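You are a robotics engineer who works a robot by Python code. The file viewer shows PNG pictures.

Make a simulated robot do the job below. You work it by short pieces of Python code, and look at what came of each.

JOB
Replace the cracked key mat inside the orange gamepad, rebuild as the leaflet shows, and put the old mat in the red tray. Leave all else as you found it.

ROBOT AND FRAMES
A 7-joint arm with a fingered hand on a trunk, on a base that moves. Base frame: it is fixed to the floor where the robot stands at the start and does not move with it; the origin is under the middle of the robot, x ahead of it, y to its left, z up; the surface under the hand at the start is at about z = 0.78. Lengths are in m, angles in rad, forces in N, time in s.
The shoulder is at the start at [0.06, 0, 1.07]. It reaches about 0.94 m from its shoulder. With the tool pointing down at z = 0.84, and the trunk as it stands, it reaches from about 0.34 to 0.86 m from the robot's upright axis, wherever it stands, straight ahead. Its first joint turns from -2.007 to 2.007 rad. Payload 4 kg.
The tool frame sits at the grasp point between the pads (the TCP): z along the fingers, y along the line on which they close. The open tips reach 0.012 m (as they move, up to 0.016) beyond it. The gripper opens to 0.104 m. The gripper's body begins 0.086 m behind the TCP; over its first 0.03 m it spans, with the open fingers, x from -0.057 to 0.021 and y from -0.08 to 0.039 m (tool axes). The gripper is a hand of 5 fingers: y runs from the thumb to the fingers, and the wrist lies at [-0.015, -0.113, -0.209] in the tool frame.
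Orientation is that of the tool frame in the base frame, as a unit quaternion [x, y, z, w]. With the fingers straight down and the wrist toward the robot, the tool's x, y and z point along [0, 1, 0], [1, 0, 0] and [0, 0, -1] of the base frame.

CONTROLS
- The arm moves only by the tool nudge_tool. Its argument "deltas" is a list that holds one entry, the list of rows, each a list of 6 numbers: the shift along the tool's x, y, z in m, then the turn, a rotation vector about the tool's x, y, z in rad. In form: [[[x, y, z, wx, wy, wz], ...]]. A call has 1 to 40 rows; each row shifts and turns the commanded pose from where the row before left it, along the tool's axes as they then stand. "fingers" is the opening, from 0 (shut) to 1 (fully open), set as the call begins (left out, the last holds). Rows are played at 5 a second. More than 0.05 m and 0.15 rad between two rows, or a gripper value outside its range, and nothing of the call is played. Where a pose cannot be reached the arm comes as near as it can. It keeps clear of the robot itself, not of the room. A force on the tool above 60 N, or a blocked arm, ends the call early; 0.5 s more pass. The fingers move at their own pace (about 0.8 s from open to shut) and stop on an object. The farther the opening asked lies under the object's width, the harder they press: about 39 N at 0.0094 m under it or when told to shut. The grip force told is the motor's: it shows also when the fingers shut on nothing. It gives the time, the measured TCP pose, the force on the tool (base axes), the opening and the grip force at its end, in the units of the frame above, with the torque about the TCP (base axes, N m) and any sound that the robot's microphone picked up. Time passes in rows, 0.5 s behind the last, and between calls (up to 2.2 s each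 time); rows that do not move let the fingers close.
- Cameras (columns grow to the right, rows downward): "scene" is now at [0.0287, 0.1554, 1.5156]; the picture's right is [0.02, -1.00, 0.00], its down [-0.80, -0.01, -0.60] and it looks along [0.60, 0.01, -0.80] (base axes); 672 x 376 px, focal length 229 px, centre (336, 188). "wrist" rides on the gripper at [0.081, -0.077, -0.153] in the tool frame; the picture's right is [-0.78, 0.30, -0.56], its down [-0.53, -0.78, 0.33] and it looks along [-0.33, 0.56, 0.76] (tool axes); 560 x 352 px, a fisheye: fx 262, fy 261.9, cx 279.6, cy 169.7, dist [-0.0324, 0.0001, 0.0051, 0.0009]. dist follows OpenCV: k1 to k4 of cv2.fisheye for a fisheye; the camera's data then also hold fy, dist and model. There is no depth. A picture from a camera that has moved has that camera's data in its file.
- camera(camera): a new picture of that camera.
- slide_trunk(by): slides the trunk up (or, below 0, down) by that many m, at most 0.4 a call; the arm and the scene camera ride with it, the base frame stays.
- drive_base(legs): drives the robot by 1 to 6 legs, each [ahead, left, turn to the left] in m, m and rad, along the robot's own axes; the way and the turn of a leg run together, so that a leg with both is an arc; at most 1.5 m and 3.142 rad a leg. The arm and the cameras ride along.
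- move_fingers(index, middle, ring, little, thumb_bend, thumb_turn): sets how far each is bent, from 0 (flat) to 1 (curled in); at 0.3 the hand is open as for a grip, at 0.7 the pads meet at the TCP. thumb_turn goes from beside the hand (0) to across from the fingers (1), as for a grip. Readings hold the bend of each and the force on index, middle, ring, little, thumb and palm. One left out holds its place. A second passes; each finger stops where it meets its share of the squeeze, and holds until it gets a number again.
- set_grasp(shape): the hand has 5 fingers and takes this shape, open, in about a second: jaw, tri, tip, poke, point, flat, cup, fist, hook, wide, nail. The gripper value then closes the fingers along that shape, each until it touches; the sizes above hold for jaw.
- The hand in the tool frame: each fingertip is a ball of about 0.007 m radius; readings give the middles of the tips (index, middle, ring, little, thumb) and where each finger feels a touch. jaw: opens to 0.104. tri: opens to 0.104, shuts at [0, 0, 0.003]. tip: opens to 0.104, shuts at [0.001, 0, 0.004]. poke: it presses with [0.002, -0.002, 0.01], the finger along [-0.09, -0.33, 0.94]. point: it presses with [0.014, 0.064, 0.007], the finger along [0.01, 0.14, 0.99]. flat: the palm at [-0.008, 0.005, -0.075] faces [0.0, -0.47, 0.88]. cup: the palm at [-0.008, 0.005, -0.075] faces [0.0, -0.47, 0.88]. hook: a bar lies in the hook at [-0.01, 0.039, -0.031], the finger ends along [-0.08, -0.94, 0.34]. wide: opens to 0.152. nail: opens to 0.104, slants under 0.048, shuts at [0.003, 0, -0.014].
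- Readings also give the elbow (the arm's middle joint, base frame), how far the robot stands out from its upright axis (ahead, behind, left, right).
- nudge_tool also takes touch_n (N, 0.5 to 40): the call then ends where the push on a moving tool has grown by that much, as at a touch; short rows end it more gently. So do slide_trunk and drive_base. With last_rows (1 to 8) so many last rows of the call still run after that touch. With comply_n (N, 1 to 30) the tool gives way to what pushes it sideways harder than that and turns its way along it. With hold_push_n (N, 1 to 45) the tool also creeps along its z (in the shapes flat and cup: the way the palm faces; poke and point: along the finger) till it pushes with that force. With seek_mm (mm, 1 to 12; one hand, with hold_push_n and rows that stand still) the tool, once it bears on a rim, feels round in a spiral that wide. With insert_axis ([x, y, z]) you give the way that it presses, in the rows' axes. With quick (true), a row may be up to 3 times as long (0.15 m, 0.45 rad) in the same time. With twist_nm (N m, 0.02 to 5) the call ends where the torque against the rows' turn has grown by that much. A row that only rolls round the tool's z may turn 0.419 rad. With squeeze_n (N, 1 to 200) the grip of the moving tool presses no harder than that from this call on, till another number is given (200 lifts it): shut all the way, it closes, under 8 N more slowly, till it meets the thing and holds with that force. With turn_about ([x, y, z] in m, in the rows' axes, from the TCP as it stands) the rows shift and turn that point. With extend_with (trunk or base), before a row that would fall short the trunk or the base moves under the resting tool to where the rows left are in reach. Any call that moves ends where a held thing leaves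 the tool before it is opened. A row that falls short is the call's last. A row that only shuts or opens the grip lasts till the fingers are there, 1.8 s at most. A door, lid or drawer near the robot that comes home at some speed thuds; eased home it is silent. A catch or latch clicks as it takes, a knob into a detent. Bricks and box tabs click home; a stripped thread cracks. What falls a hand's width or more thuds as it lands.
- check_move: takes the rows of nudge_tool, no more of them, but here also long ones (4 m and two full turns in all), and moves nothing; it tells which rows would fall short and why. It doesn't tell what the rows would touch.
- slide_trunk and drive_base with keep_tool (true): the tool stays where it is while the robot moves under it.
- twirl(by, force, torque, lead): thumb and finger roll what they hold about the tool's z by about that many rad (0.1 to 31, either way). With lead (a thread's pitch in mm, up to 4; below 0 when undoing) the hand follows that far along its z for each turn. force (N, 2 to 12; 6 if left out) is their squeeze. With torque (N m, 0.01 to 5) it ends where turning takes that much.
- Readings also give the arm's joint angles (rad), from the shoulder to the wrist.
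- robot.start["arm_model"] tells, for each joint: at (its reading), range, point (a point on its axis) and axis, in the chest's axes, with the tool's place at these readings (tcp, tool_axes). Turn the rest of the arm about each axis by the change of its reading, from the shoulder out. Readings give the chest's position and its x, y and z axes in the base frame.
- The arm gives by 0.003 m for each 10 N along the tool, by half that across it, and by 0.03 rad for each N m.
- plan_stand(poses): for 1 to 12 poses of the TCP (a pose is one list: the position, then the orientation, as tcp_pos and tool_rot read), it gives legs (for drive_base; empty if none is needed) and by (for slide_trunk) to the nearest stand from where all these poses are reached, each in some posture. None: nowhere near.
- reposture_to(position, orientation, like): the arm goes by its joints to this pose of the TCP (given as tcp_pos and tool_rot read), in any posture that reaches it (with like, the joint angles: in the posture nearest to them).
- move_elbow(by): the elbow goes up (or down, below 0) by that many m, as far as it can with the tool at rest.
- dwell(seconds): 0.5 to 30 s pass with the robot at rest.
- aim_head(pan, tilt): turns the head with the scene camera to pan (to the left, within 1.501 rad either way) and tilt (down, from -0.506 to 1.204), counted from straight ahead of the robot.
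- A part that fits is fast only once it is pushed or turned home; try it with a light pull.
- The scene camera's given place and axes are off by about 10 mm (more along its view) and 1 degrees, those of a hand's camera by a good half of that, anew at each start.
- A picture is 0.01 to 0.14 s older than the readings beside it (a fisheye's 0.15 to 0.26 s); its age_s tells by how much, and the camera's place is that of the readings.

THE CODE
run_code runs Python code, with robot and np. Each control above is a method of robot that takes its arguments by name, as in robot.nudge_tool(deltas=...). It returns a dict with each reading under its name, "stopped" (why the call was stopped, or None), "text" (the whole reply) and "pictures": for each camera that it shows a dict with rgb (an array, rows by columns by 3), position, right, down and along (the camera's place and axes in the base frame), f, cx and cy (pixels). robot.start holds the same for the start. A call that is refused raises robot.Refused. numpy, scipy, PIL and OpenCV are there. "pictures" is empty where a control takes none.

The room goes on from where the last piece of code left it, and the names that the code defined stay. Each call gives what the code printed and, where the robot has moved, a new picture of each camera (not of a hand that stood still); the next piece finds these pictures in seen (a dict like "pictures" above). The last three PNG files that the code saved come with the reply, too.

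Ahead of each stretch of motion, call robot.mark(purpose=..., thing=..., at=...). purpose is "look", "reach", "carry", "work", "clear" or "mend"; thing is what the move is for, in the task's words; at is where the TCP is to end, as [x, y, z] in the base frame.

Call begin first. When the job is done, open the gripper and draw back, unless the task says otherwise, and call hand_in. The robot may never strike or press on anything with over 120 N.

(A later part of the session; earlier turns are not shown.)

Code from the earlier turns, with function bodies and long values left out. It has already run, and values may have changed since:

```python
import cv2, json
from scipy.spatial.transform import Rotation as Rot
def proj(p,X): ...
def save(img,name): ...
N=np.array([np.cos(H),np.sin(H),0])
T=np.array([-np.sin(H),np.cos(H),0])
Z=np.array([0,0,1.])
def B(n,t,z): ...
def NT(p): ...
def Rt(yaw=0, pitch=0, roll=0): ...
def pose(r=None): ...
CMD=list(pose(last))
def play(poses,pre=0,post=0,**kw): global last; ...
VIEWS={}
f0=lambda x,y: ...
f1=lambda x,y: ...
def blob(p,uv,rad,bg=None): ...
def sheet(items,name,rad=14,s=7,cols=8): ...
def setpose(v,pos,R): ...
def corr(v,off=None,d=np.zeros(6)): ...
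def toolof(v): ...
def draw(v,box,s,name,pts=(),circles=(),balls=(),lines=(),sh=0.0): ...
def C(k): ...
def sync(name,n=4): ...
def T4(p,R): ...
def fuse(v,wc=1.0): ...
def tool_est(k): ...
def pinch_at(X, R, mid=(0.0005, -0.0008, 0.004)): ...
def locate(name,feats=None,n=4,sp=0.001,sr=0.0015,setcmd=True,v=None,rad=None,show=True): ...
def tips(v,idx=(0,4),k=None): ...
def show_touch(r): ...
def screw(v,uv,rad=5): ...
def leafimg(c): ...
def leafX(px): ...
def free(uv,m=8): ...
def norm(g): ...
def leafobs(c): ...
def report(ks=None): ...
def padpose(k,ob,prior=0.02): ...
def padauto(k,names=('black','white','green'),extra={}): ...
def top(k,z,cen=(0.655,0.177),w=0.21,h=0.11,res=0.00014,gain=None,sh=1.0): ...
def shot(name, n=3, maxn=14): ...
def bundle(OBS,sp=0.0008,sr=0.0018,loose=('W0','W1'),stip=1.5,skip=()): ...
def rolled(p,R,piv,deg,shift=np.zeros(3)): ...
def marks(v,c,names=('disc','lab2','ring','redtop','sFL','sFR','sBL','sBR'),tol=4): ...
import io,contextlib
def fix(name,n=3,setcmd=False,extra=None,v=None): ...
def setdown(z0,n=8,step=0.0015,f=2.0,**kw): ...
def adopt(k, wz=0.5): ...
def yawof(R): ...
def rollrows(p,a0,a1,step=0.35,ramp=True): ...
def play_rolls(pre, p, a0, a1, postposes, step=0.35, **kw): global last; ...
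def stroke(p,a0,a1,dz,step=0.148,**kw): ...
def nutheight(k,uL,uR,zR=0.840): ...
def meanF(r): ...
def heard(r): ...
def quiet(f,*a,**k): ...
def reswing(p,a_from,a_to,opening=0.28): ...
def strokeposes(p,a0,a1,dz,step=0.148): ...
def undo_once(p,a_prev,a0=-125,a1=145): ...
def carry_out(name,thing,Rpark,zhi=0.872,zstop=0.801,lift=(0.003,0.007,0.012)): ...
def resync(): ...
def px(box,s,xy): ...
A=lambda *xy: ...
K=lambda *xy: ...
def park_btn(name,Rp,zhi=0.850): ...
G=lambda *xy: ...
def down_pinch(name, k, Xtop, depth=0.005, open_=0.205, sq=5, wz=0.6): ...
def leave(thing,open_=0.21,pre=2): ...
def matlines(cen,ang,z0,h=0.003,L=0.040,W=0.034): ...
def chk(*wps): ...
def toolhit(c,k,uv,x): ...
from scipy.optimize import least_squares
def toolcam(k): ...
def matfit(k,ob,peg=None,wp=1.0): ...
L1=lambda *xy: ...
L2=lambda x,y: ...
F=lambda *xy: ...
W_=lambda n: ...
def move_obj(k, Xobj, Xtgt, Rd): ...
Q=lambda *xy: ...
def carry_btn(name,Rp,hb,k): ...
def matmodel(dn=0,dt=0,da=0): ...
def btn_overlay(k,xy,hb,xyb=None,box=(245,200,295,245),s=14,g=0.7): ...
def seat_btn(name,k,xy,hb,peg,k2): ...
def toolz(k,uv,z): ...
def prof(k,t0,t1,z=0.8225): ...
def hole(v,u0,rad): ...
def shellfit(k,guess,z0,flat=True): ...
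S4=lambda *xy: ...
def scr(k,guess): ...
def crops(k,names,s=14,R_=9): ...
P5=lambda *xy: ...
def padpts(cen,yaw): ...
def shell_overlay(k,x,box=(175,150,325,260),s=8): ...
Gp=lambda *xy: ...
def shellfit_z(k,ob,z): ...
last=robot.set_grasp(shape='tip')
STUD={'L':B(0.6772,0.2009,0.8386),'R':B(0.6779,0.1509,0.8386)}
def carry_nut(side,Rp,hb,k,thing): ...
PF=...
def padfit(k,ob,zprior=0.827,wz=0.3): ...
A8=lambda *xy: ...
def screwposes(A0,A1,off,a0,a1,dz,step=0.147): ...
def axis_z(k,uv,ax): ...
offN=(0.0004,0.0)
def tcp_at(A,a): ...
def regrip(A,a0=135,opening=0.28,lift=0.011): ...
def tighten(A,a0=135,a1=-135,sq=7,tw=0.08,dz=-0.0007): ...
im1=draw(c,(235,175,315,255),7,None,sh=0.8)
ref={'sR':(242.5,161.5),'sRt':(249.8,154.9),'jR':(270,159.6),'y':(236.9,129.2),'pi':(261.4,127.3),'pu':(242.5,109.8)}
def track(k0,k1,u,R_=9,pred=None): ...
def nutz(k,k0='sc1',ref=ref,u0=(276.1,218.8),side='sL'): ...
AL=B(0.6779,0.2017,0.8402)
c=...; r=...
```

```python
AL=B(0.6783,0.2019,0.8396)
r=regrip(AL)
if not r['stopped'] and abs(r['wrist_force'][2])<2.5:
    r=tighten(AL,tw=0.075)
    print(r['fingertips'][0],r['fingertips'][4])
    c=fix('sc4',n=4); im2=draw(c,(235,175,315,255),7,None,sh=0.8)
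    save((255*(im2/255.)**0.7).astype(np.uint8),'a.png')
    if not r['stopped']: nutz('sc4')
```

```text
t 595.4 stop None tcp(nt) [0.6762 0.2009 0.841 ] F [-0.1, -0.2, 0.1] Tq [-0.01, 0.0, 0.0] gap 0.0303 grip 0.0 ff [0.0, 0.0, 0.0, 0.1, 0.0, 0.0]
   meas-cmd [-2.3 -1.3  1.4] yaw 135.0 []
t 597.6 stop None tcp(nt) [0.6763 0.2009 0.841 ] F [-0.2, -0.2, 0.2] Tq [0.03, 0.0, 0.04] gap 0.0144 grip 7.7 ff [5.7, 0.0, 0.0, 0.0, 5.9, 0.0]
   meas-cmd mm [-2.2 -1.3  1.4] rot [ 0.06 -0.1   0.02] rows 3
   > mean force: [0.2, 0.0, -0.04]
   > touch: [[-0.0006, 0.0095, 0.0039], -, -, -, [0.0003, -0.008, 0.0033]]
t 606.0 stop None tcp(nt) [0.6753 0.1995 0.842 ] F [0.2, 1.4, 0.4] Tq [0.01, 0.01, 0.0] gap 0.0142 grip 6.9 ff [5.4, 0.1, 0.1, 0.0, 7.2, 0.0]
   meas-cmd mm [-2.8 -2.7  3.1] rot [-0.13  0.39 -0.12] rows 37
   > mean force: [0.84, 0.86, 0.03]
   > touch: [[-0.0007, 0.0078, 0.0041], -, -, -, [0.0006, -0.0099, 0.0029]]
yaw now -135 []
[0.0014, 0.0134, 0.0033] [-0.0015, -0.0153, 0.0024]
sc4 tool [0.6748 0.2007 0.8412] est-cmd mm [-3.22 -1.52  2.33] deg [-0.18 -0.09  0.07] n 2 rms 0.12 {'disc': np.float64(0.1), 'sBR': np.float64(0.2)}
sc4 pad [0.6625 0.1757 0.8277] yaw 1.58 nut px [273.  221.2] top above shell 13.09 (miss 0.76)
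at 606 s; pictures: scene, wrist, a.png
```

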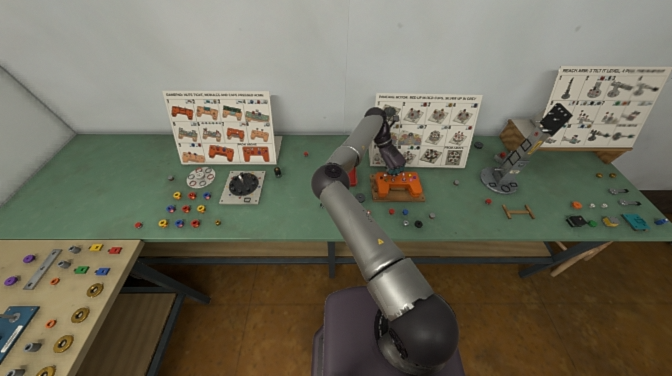

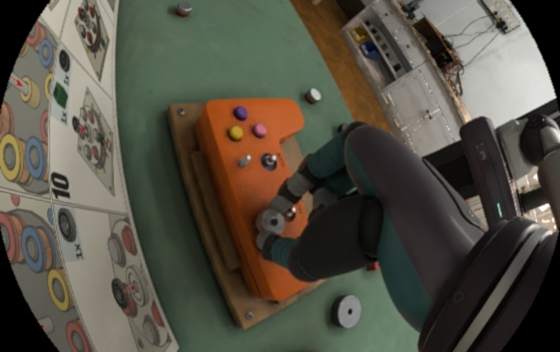

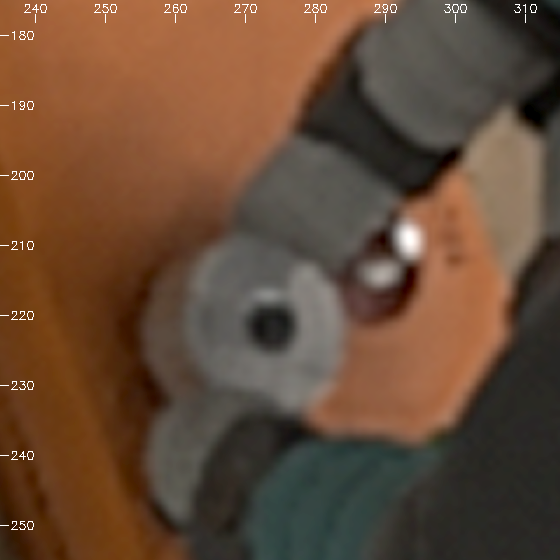

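```python
q=robot.camera(camera='wrist'); print([k for k in q.keys()]); 
r=robot.dwell(seconds=1.0); print(r['text'])
```

```text
['stopped', 'text', 'taken', 'pictures']
time: 607.0
tcp_pos: [0.6032, 0.3632, 0.842]
tool_rot: [0.965, -0.261, 0.003, 0.002]
wrist_force: [1.2, 2.8, 0.6]
mean force: [0.09, 2.01, 0.29]
wrist_torque: [0.01, -0.02, 0.03]
finger_gap: 0.0144
grip_force: 7.2
shape: tip
bend: [0.65, 1.0, 1.0, 1.0, 0.65, 1.0]
finger forces: [5.2, 0.1, 0.0, 0.0, 7.3, 0.0]
fingertips: [[0.0014, 0.0134, 0.0033], [-0.0079, -0.0027, -0.0581], [-0.026, -0.004, -0.0643], [-0.0367, -0.0063, -0.0704], [-0.0015, -0.0153, 0.0024]]
touch: [[-0.0002, 0.0078, 0.004], -, -, -, [0.0005, -0.0096, 0.003]]
joint angles: [-0.506, 1.534, -1.429, 0.946, 0.848, 1.691, 1.906]
elbow: [0.2996, 0.5336, 1.0854]
trunk travel left (down, up): [-0.65, 0.34]
robot x, y, heading: [-0.0104, 0.2806, 0.245]
stands out: [0.745, 0.276, 0.276, 0.276]
chest position: [-0.0095, 0.2819, 1.0708]
chest axes: [[0.9697, 0.2441, -0.0024], [-0.2441, 0.9697, -0.0013], [0.002, 0.0018, 1.0]]
head pan, tilt: [0.017, 0.92]
at 607 s; pictures: scene, wrist
```

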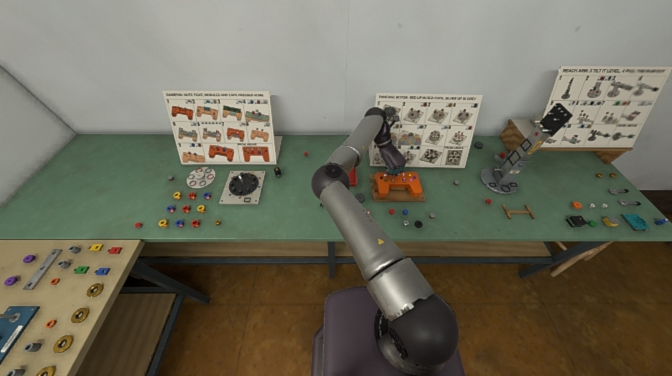

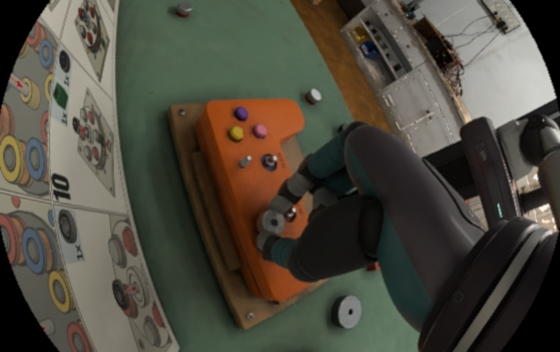

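```python
p=CMD[0]+B(0.0003,0.0009,0)
r=play([(p,CMD[1])],post=2,fingers=0.0,squeeze_n=10); show_touch(r)
r=play([(p,Rt(a)) for a in np.linspace(-135,-157,9)[1:]],post=1,twist_nm=0.07); show_touch(r)
if r['stopped']: CMD[0]=p; CMD[1]=Rt(yawof(pose(r)[1]))
print(yawof(pose(r)[1]),r['joint angles'])
c=fix('sc4b',n=4)
a=draw(C('sc4'),(250,200,300,250),12,None,sh=1.2); b=draw(c,(250,200,300,250),12,None,sh=1.2)
save((255*(np.hstack([a,b])/255.)**0.7).astype(np.uint8),'a.png')
```

```text
t 607.8 stop None tcp(nt) [0.6753 0.2    0.8425] F [-0.2, 2.0, 1.0] Tq [0.0, 0.02, 0.03] gap 0.0131 grip 9.8 ff [7.9, 0.0, 0.0, 0.0, 9.1, 0.0]
   meas-cmd mm [-3.  -3.1  3.6] rot [-0.13  0.39 -0.01] rows 3
   > mean force: [-0.56, 1.17, 0.01]
   > touch: [[0.0011, 0.0093, 0.004], -, -, -, [0.001, -0.0094, 0.0033]]
   fingertips: [[0.0014, 0.0134, 0.0033], [-0.0079, -0.0027, -0.0581], [-0.026, -0.004, -0.0643], [-0.0367, -0.0063, -0.0704], [0.0001, -0.0132, 0.0027]]
   touch: [[0.0011, 0.0093, 0.004], -, -, -, [0.001, -0.0094, 0.0033]]
t 609.8 stop None tcp(nt) [0.6764 0.2006 0.841 ] F [1.1, -0.1, 0.2] Tq [-0.01, 0.01, 0.04] gap 0.0141 grip 9.8 ff [8.3, 0.0, 0.0, 0.0, 9.6, 0.0]
   meas-cmd mm [-2.  -2.5  2.1] rot [-0.15 -0.05 -0.18] rows 9
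   > touch: [[-0.0002, 0.0074, 0.0045], -, -, -, [0.001, -0.0087, 0.0036]]
   fingertips: [[0.0014, 0.0134, 0.0033], [-0.0079, -0.0027, -0.0581], [-0.026, -0.004, -0.0643], [-0.0367, -0.0063, -0.0704], [0.0001, -0.0132, 0.0027]]
   touch: [[-0.0002, 0.0074, 0.0045], -, -, -, [0.001, -0.0087, 0.0036]]
-156.81800353426263 [-0.347, 1.525, -1.384, 0.737, 0.93, 1.927, 2.288]
sc4b tool [0.6765 0.2018 0.84  ] est-cmd mm [-1.83 -1.31  1.12] deg [-0.01  0.03  0.09] n 1 rms 0.08 {'sBR': np.float64(0.1)}
at 610 s; pictures: scene, wrist, a.png
```

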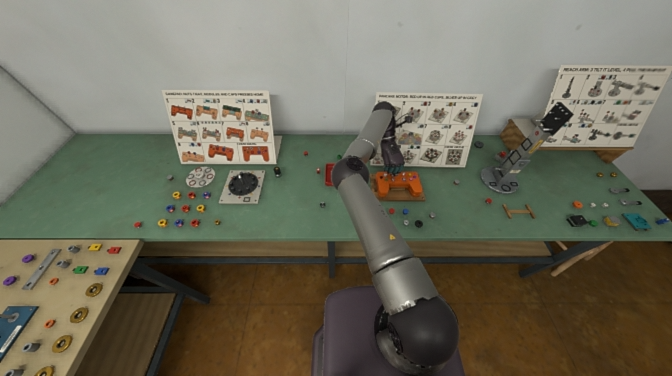

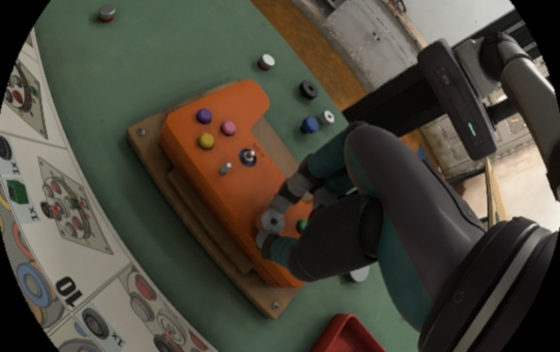

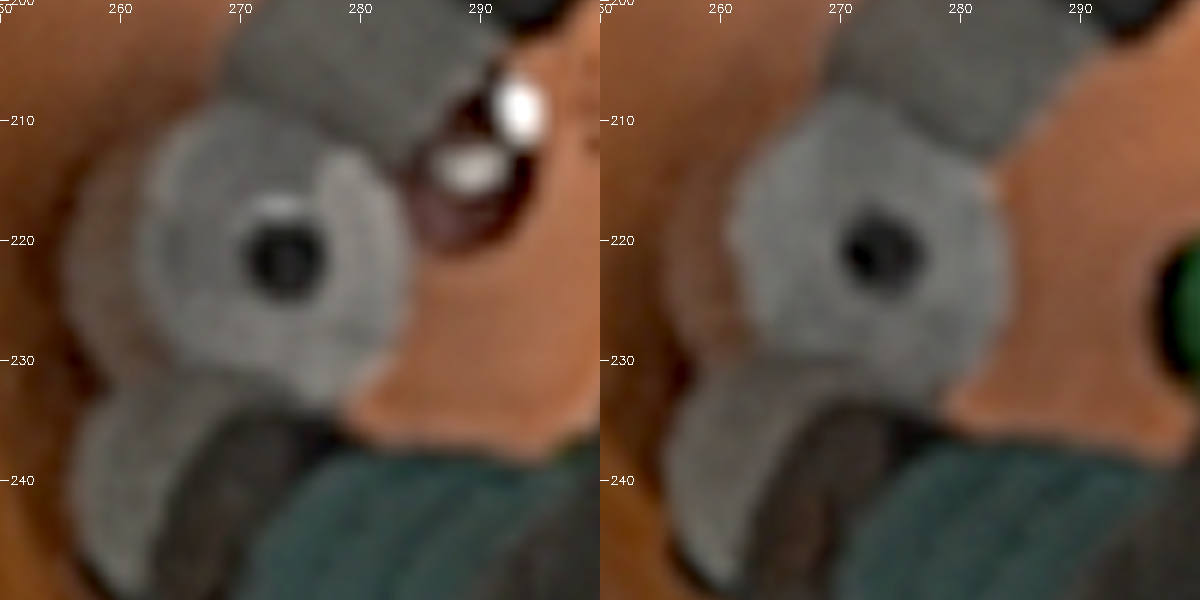

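```python
AL=B(0.6786,0.2025,0.8390)
r=regrip(AL)
if not r['stopped'] and abs(r['wrist_force'][2])<2.5:
    r=tighten(AL,tw=0.075,sq=9,dz=-0.0005,a1=-145)
    print(r['fingertips'][0],r['fingertips'][4])
    c=fix('sc5',n=4); im2=draw(c,(235,175,315,255),7,None,sh=0.8)
    save((255*(im2/255.)**0.7).astype(np.uint8),'a.png')
```

```text
t 616.8 stop None tcp(nt) [0.6765 0.2004 0.8415] F [0.3, 0.0, 0.3] Tq [0.0, 0.02, 0.0] gap 0.0277 grip 0.0 ff [0.0, 0.0, 0.1, 0.0, 0.0, 0.1]
   meas-cmd [-2.3 -2.4  2.5] yaw 134.9 []
t 618.7 stop None tcp(nt) [0.6757 0.2015 0.841 ] F [-0.9, 0.1, 0.0] Tq [0.01, 0.03, -0.01] gap 0.0145 grip 8.7 ff [6.8, 0.0, 0.0, 0.0, 7.4, 0.0]
   meas-cmd mm [-3.2 -1.3  2. ] rot [ 0.16 -0.04  0.12] rows 3
   > mean force: [0.02, -0.2, -0.02]
   > touch: [[0.0005, 0.0062, 0.0039], -, -, -, [0.0, -0.0112, 0.0033]]
t 626.8 stop None tcp(nt) [0.676  0.2008 0.8408] F [0.0, 0.1, 0.1] Tq [-0.03, 0.02, 0.01] gap 0.0158 grip 3.6 ff [3.7, 0.0, 0.1, 0.1, 3.3, 0.0]
   meas-cmd mm [-2.4 -2.1  2.3] rot [-0.03  0.25 -0.15] rows 38
   > mean force: [-0.27, -0.7, 0.23]
   > touch: [[0.0002, 0.0064, 0.0037], -, -, -, [0.0005, -0.0112, 0.0034]]
yaw now -145 []
[0.0013, 0.012, 0.0038] [-0.0002, -0.0171, 0.0033]
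sc5 tool [0.6742 0.2014 0.8413] est-cmd mm [-4.21 -1.4   2.85] deg [-0.14  0.01  0.07] n 2 rms 0.14 {'disc': np.float64(0.2), 'sBR': np.float64(0.1)}
at 627 s; pictures: scene, wrist, a.png
```

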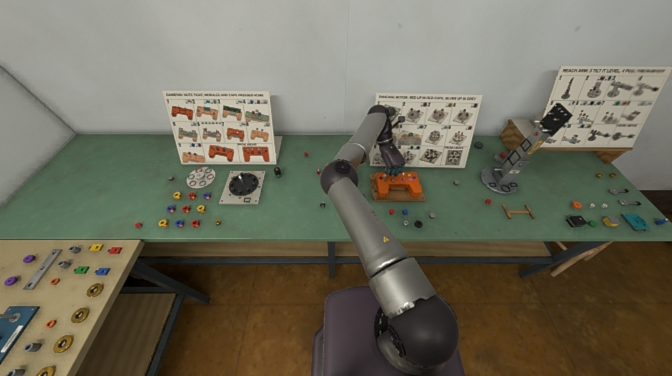

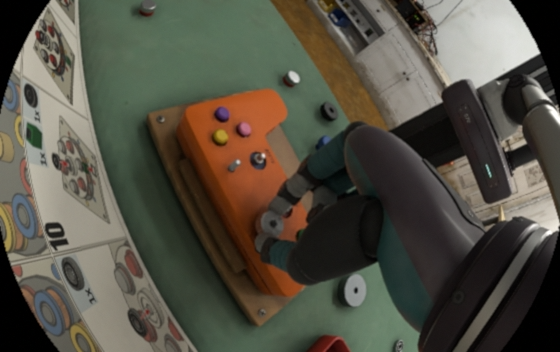

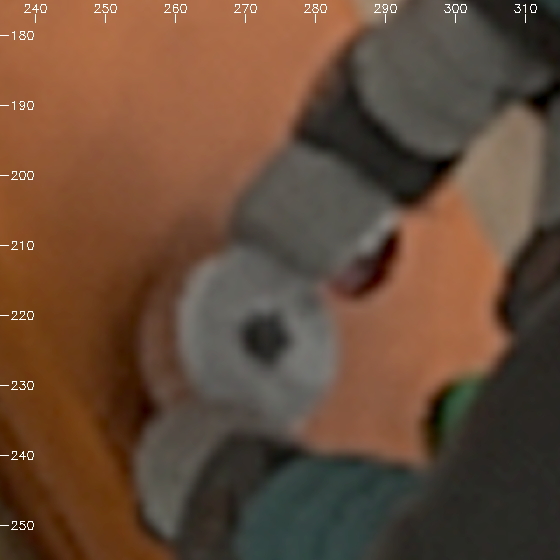

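```python
c=C('sc5')
x0,P0=padfit('sc4',{n:track('sc1','sc4',u) for n,u in ref.items()},wz=0.5)
def nutz2(k,k0='sc4',P0=P0,side='sL',u_nut=None):
    c=C(k); c0=C(k0); ob={}
    for n in ref:
        u0=track('sc1',k0,ref[n]); pred=u0+proj(c,P0[n])-proj(c0,P0[n]); ob[n]=track(k0,k,u0,R_=7,pred=pred)
    x,Pp=padfit(k,ob,wz=0.5)
    u=blob(VIEWS[k],u_nut,7); z_,e=axis_z(k,u,Pp[side]); print(k,'nut px',u.round(1),'top above shell %.2f (miss %.2f)'%((z_-x[2])*1000,e*1000),'top z',z_,'axis',NT(Pp[side]))
nutz2('sc4',u_nut=(273.5,221.5)); nutz2('sc5',u_nut=(272.7,223.2))
print(last['text'])
save((255*(draw(c,(205,100,305,260),6.5,None,sh=0.8)/255.)**0.7).astype(np.uint8),'a.png')
```

```text
sc4 [0.6625 0.1757 0.8277] yaw 1.58 [-0.  -0.4 -0.2  0.6 -0.4 -0.6  0.3  0.6 -0.1 -0.   0.3 -0.1  0.4]
sc4 [0.6625 0.1757 0.8277] yaw 1.58 [-0.  -0.4 -0.2  0.6 -0.4 -0.6  0.3  0.6 -0.1 -0.   0.3 -0.1  0.4]
sc4 nut px [273.5 221.7] top above shell 13.40 (miss 0.28) top z 0.8411018207794065 axis [0.6768 0.2011 0.8277]
sc5 [0.6631 0.1767 0.8277] yaw 1.91 [ 0.  -0.6 -0.3  0.6 -0.5 -0.2  0.6  0.8 -0.2 -0.5  0.4 -0.1  0.3]
sc5 nut px [272.6 223.4] top above shell 13.10 (miss 0.20) top z 0.8407985660693336 axis [0.6772 0.2022 0.8277]
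time: 626.8
tcp_pos: [0.6035, 0.3648, 0.8408]
tool_rot: [0.939, -0.344, 0.002, 0.001]
wrist_force: [0.0, 0.1, 0.1]
mean force: [-0.27, -0.7, 0.23]
wrist_torque: [-0.03, 0.02, 0.01]
finger_gap: 0.0158
grip_force: 3.6
shape: tip
bend: [0.66, 0.99, 1.0, 1.0, 0.63, 1.0]
finger forces: [3.7, 0.0, 0.1, 0.1, 3.3, 0.0]
fingertips: [[0.0013, 0.012, 0.0038], [-0.0081, -0.003, -0.0557], [-0.0249, -0.0048, -0.0641], [-0.0374, -0.0057, -0.0692], [-0.0002, -0.0171, 0.0033]]
touch: [[0.0002, 0.0064, 0.0037], -, -, -, [0.0005, -0.0112, 0.0034]]
joint angles: [-0.436, 1.531, -1.407, 0.85, 0.873, 1.803, 2.079]
elbow: [0.3149, 0.5123, 1.0841]
joints allow a turn about the tool's z of: [0.698, -5.585]
trunk travel left (down, up): [-0.65, 0.34]
robot x, y, heading: [-0.0104, 0.2806, 0.245]
stands out: [0.761, 0.276, 0.276, 0.276]
chest position: [-0.0096, 0.281, 1.0726]
chest axes: [[0.9697, 0.2441, -0.0023], [-0.2441, 0.9697, -0.001], [0.002, 0.0015, 1.0]]
head pan, tilt: [0.017, 0.92]
at 627 s; pictures: a.png
```

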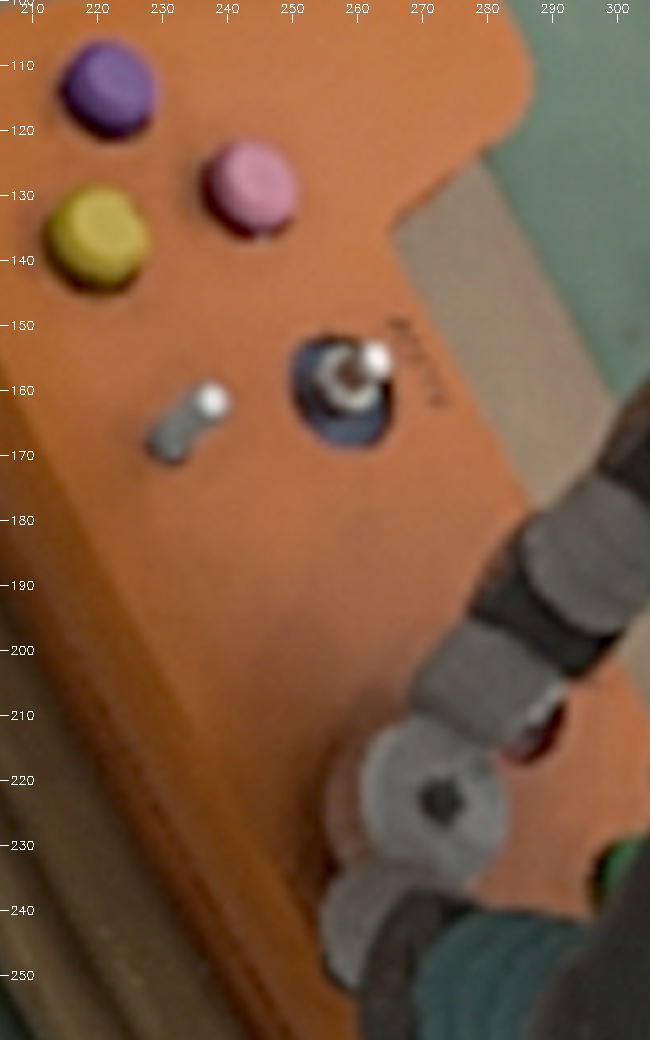

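```python
AL=B(0.6799,0.2021,0.8376)
r=regrip(AL,a0=145)
c=fix('rg6',n=4); im1=draw(c,(235,175,315,255),7,None,sh=0.8)
if not r['stopped'] and abs(r['wrist_force'][2])<2.5:
    r=tighten(AL,a0=145,a1=-135,tw=0.045,sq=10,dz=-0.0003)
    print(r['fingertips'][0],r['fingertips'][4])
    c=fix('sc6',n=4); im2=draw(c,(235,175,315,255),7,None,sh=0.8)
    save((255*(np.hstack([im1,im2])/255.)**0.7).astype(np.uint8),'a.png')
```

```text
t 633.2 stop None tcp(nt) [0.6784 0.1995 0.8394] F [0.5, -1.0, -0.5] Tq [-0.01, -0.01, 0.0] gap 0.0318 grip 0.1 ff [0.0, 0.1, 0.0, 0.1, 0.1, 0.0]
   meas-cmd [-1.8 -2.9  1.8] yaw 144.9 []
rg6 tool [0.676  0.2018 0.8409] est-cmd mm [-4.1  -0.59  3.32] deg [-0.    0.11 -0.05] n 4 rms 0.38 {'lab2': np.float64(0.4), 'ring': np.float64(0.2), 'sFR': np.float64(0.5), 'sBR': np.float64(0.3)}
t 635.9 stop None tcp(nt) [0.6782 0.1994 0.8396] F [-1.0, -1.1, -0.8] Tq [0.03, 0.02, 0.03] gap 0.0134 grip 10.1 ff [8.4, 0.0, 0.0, 0.0, 8.3, 0.0]
   meas-cmd mm [-1.9 -3.1  2. ] rot [0.09 0.07 0.13] rows 3
   > mean force: [-0.29, -0.3, -0.12]
   > touch: [[-0.0008, 0.0095, 0.0046], -, -, -, [-0.0011, -0.0085, 0.003]]
t 641.0 stop stopped in row 22: the torque grew by the amount asked; the commanded pose is now the measured one tcp(nt) [0.6758 0.1992 0.8385] F [0.0, 2.3, -0.2] Tq [-0.01, -0.04, 0.02] gap 0.0131 grip 9.9 ff [9.4, 0.0, 0.0, 0.0, 9.1, 0.0]
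   meas-cmd mm [0. 0. 0.] rot [   0.17    0.1  -115.77] rows 38
   > touch: [[0.0004, 0.0096, 0.0041], -, -, -, [0.0, -0.0078, 0.0026]]
   > stopped in row 22: the torque grew by the amount asked; the commanded pose is now the measured one
yaw now -19 []
[0.0002, 0.0137, 0.0045] [-0.0002, -0.0141, 0.0022]
sc6 tool [0.6772 0.201  0.8395] est-cmd mm [-2.52 -0.7   2.08] deg [ 0.19 -0.07 -1.53] n 11 rms 0.18 {'disc': np.float64(0.4), 'sFL': np.float64(0.2), 'sBL': np.float64(0.2)}
at 641 s; pictures: scene, wrist, a.png
```

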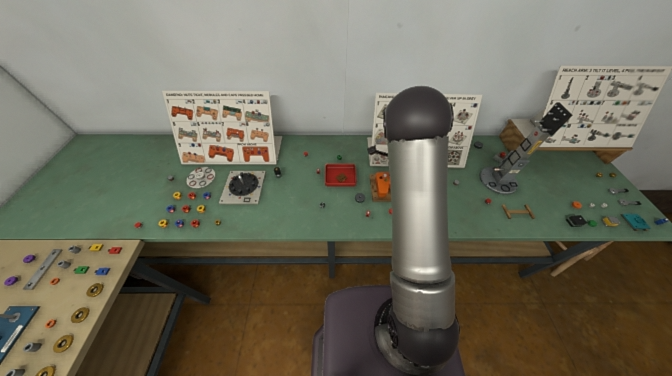

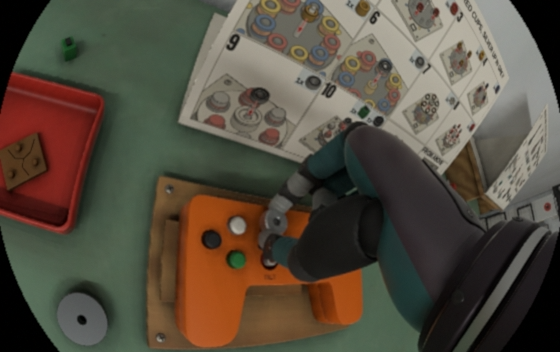

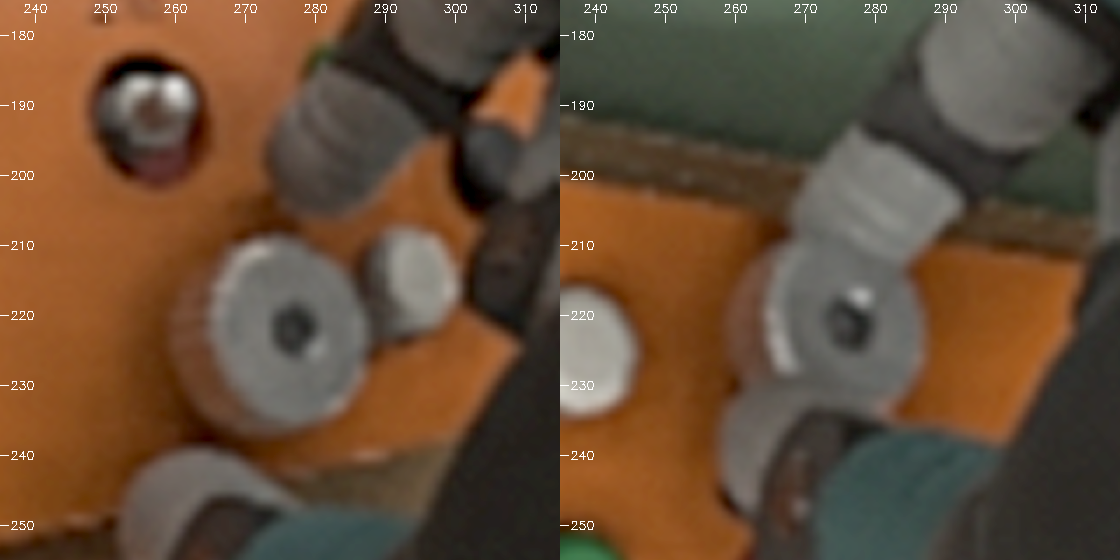

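```python
CMD[1]=Rt(-20.5); p=CMD[0].copy()
ps=[(p,Rt(a)) for a in [-22.5]+list(np.arange(-27,-140,-6.0))]
r=play(ps,post=1,twist_nm=0.06); show_touch(r)
if r['stopped']: CMD[0]=p; CMD[1]=Rt(yawof(pose(r)[1]))
print(yawof(pose(r)[1]),heard(r))
c=fix('sc7',n=4); im2=draw(c,(235,175,315,255),7,None,sh=0.8)
save((255*(im2/255.)**0.7).astype(np.uint8),'a.png')
```

```text
t 645.9 stop None tcp(nt) [0.6744 0.2032 0.84  ] F [-6.0, 2.3, 1.1] Tq [0.02, 0.01, 0.04] gap 0.0075 grip 10.3 ff [3.2, 0.0, 0.0, 0.0, 4.1, 0.1]
   meas-cmd mm [-5.4  1.4  2.6] rot [-0.25 -0.05 -1.32] rows 21
   > touch: [[0.0033, 0.0001, 0.0012], -, -, -, [0.0003, -0.0067, 0.006]]
   fingertips: [[0.0021, 0.0008, 0.0006], [-0.008, -0.0039, -0.0586], [-0.0248, -0.0047, -0.0657], [-0.0375, -0.0049, -0.0699], [-0.0033, -0.0032, 0.0001]]
   touch: [[0.0033, 0.0001, 0.0012], -, -, -, [0.0003, -0.0067, 0.006]]
-133.68332541223256 []
sc7 tool [0.6745 0.2006 0.8403] est-cmd mm [-5.3  -1.09  2.84] deg [-0.02  0.21  0.86] n 2 rms 0.71 {'disc': np.float64(0.9), 'sBR': np.float64(0.3)}
at 646 s; pictures: scene, wrist, a.png
```

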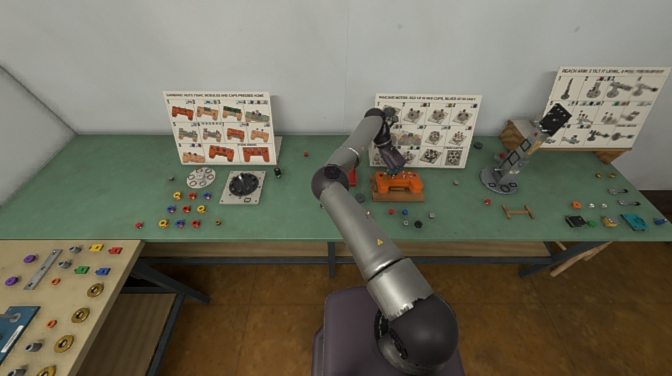

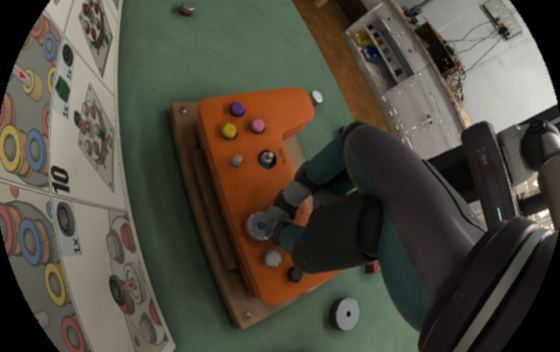

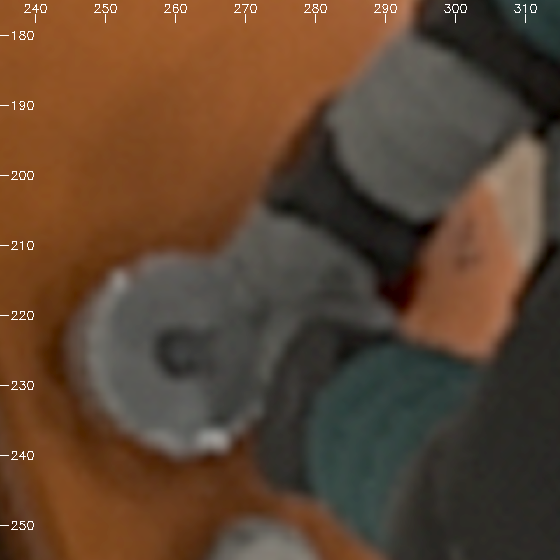

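```python
import inspect
print(PF, offN, STUD)
c=fix('m0',n=6)
w=robot.camera(camera='wrist')['pictures']['wrist']; s=robot.camera(camera='scene')['pictures']['scene']
from PIL import Image
Image.fromarray(w['rgb']).resize((1680,1056),Image.BICUBIC).save('w.png')
Image.fromarray(s['rgb']).resize((1344,752),Image.BICUBIC).save('s.png')
```

```text
{'sL': (0.015, 0.025, 0), 'sR': (0.015, -0.025, 0), 'sLt': (0.015, 0.025, 0.0116), 'sRt': (0.015, -0.025, 0.0116), 'jL': (-0.0105, 0.022, -0.0003), 'jR': (-0.0105, -0.022, -0.0003), 'k': (0, 0.0677, 0.003), 'w': (0.012, 0.05, 0.003), 'g': (-0.012, 0.05, 0.003), 'y': (0.012, -0.05, 0.003), 'pu': (0, -0.0677, 0.003), 'pi': (-0.012, -0.05, 0.003)} (0.0004, 0.0) {'L': array([0.6046, 0.3652, 0.8386]), 'R': array([0.6179, 0.317 , 0.8386])}
m0 tool [0.6744 0.2006 0.8402] est-cmd mm [-5.33 -1.07  2.81] deg [-0.02  0.21  0.86] n 2 rms 0.72 {'disc': np.float64(1.0), 'sBR': np.float64(0.3)}
at 646 s; pictures: w.png, s.png
```

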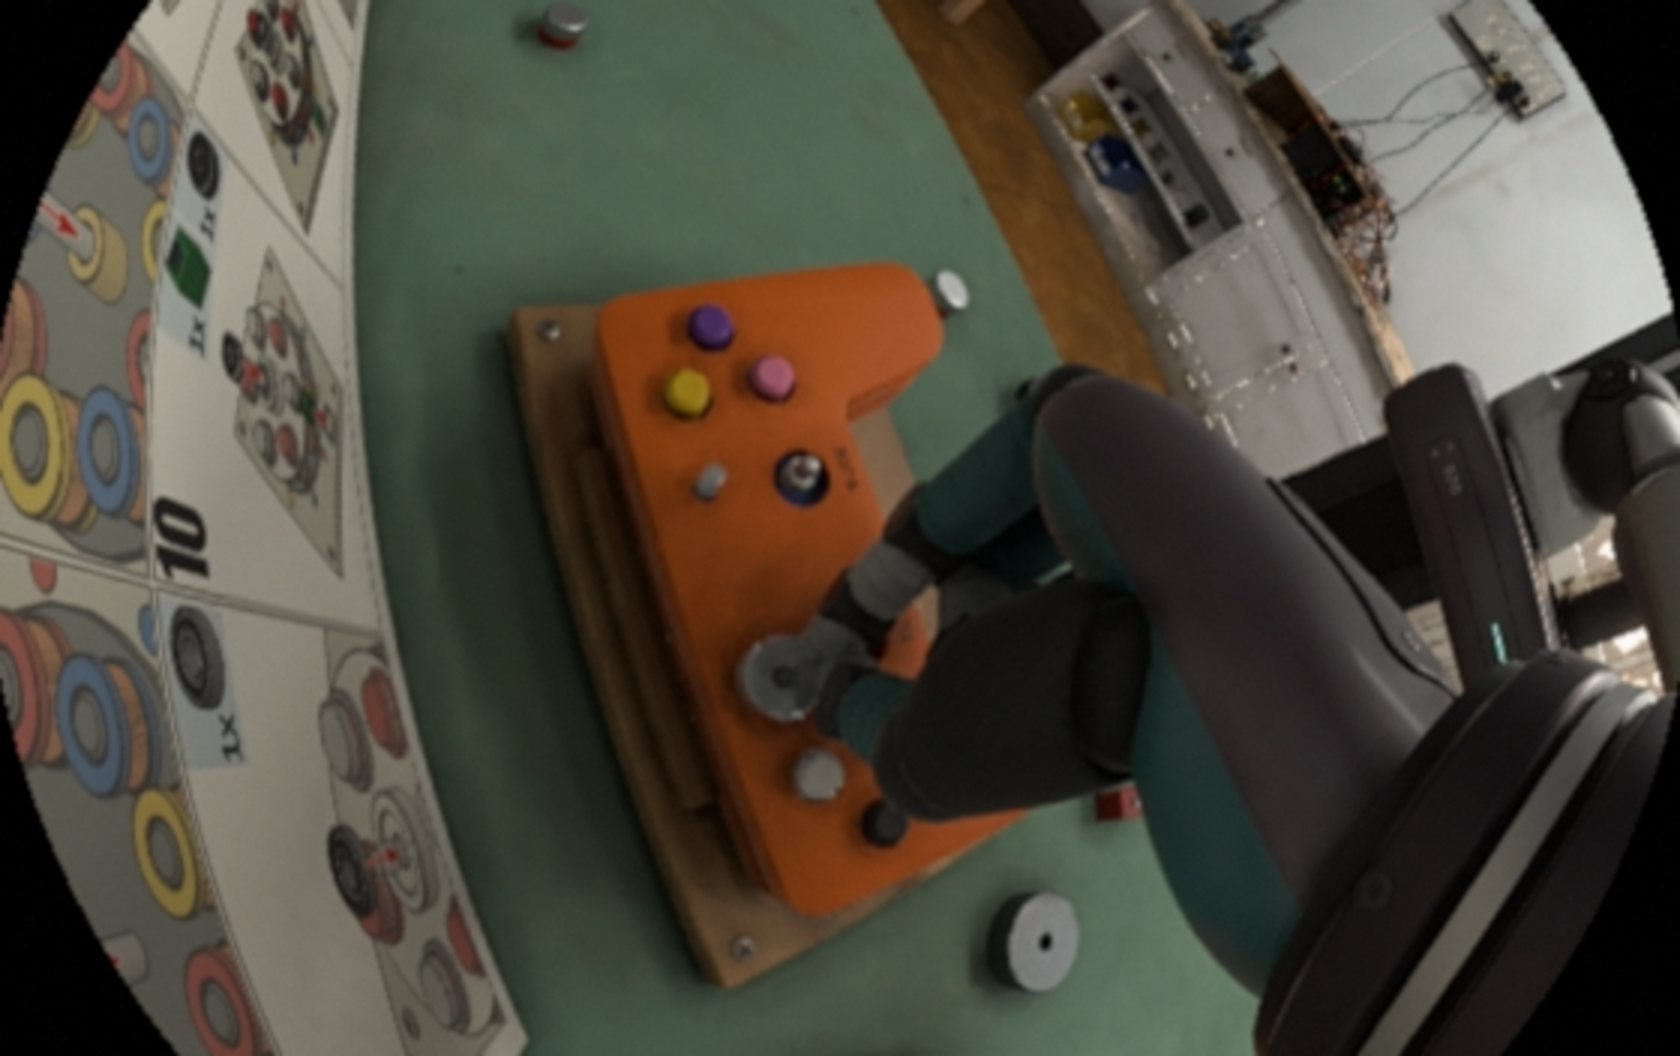

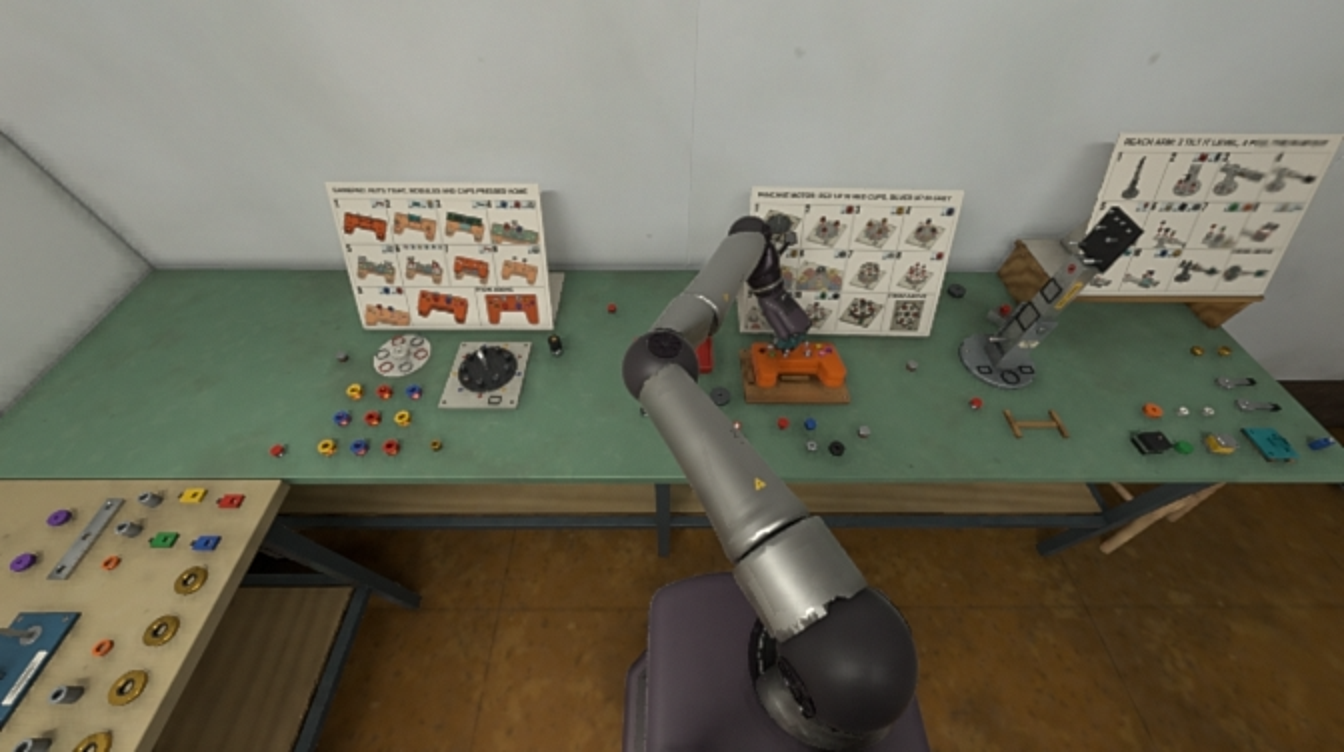

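```python
c=C('m0')
x0=np.array([0.6625,0.176,0.8275,np.radians(1.5)])
def P6(x,n):
    Rm=Rot.from_rotvec(N*x[4]+T*x[5]).as_matrix()@Rot.from_rotvec(Z*x[3]).as_matrix(); m=PF[n] if isinstance(n,str) else n
    return B(*x[:3])+Rm@(N*m[0]+T*m[1]+Z*m[2])
PF['nL']=(0.015,0.025,0.0131)
ob={'pu':(711/3-.33,327/3-.33),'y':(687/3-.33,393/3-.33),'pi':(772/3-.33,377/3-.33),'w':(818/3-.33,774/3-.33),'k':(884/3-.33,823/3-.33),'nL':(260.5,225.5),'sRt':(713/3-.33,475/3-.33)}
s=least_squares(lambda x: np.concatenate([proj(c,P6(x,n))-np.array(u) for n,u in ob.items()]),np.r_[x0,0,0],x_scale=[1e-3]*3+[0.01]*3)
print(s.x[:3].round(4),np.degrees(s.x[3:]).round(1),s.fun.round(1))
print('nut',NT(P6(s.x,'nL')))
draw(c,(160,70,360,340),5,'a.png',pts=[P6(np.r_[x0,0,0],n) for n in PF],balls=tips(c,k='m0'))
sc=robot.camera(camera='scene')['pictures']['scene']
Image.fromarray(sc['rgb'][150:230,350:450]).resize((1200,960),Image.BICUBIC).save('s.png')
```

```text
[0.6706 0.1754 0.8318] [ 0.6  0.3 14.1] [ 0.1 -0.   0.1  0.1  0.   0.  -0.3  0.3  0.1 -0.3  0.3  0.  -0.3 -0.2]
nut [0.6881 0.2005 0.841 ]
at 646 s; pictures: a.png, s.png
```

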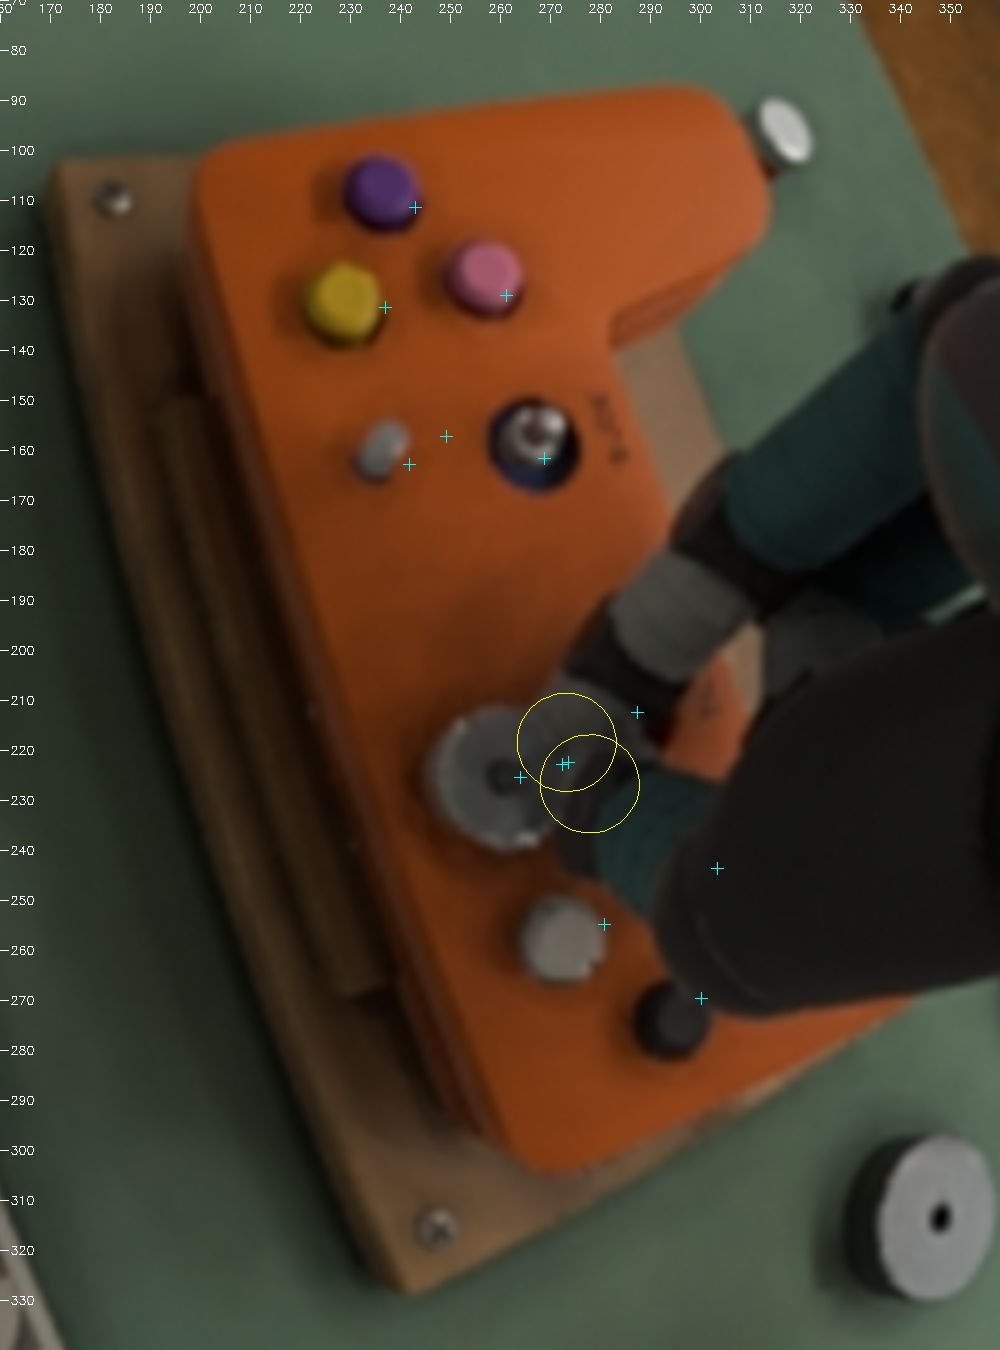

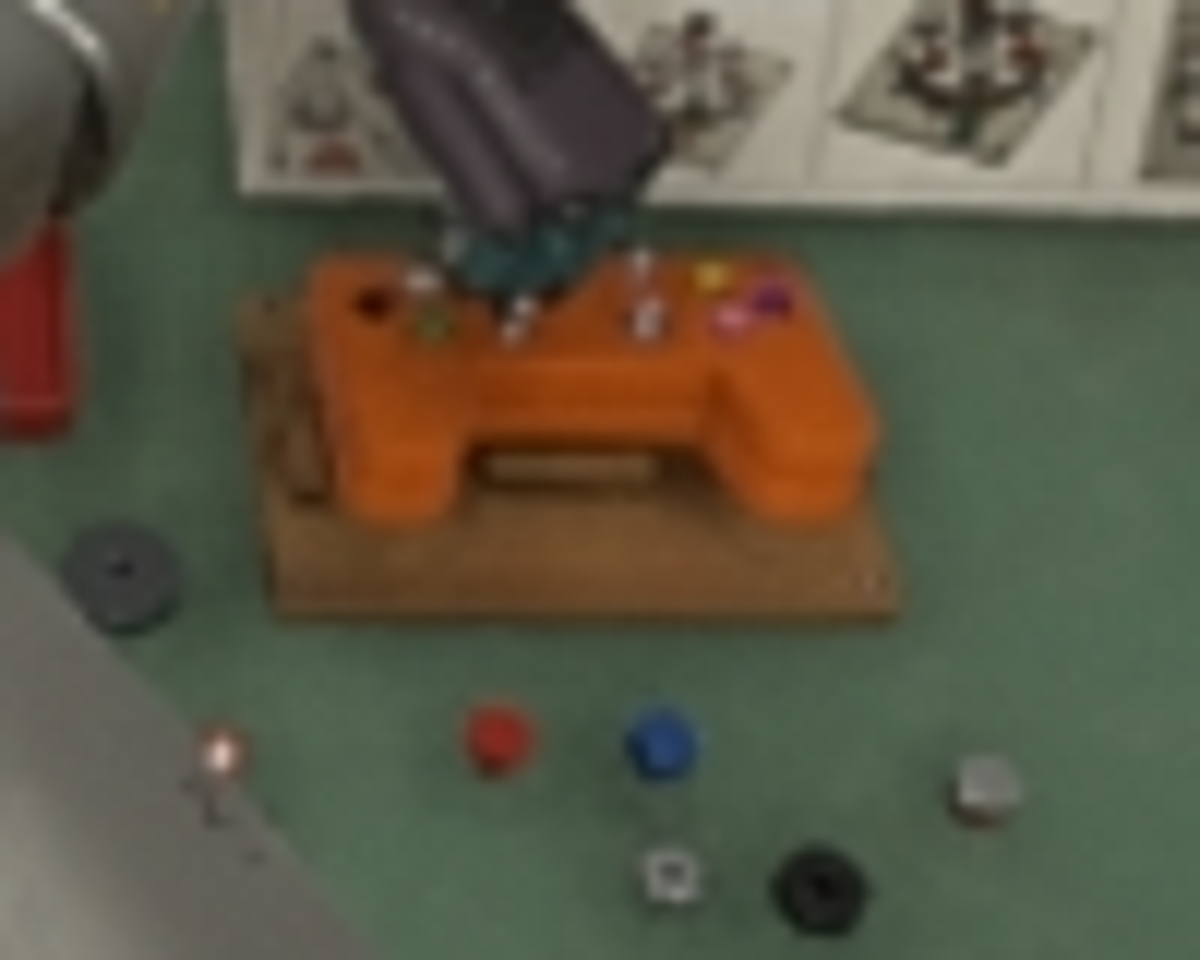

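```python
p,R=CMD[0].copy(),CMD[1].copy()
robot.mark(purpose='mend',thing='gamepad, tipped in its cradle',at=list(p-N*0.0145+Z*0.014))
ds=np.array([1.0,2.8,4.8,6.8,8.8,10.6,12.2,13.4,14.2,14.6])*1e-3
poses=[(p-N*d+T*0.001*min(1,d/0.005),R) for d in ds]
q=poses[-1][0]
poses+=[(q+Z*h,R) for h in (0.002,0.007,0.012,0.014)]
r=play(poses,post=1); show_touch(r)
c=fix('m1',n=6)
draw(c,(160,70,360,340),5,'a.png',pts=[P6(np.r_[x0,0,0],n) for n in PF],balls=tips(c,k='m1'))
sc=robot.camera(camera='scene')['pictures']['scene']
Image.fromarray(sc['rgb'][150:230,350:450]).resize((1200,960),Image.BICUBIC).save('s.png')
```

```text
t 647.4 stop stopped in row 4: the held thing left the tool; the commanded pose is now the measured one tcp(nt) [0.6705 0.2015 0.8392] F [-3.8, -0.3, -0.3] Tq [0.02, 0.02, -0.01] gap 0.0006 grip 10.1 ff [0.0, 0.1, 0.0, 0.1, 0.0, 0.1]
   meas-cmd mm [0. 0. 0.] rot [-0.55  0.15 -0.95] rows 15
   > stopped in row 4: the held thing left the tool; the commanded pose is now the measured one
   fingertips: [[0.0027, 0.005, 0.003], [-0.0076, -0.0034, -0.0503], [-0.0246, -0.0068, -0.06], [-0.036, -0.0086, -0.0667], [-0.0028, 0.001, 0.0]]
m1 tool [0.6702 0.2011 0.8407] est-cmd mm [-0.32 -0.33  1.54] deg [-0.14  0.2   0.69] n 2 rms 0.79 {'disc': np.float64(1.0), 'sBR': np.float64(0.6)}
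at 647 s; pictures: scene, wrist, a.png, s.png
```

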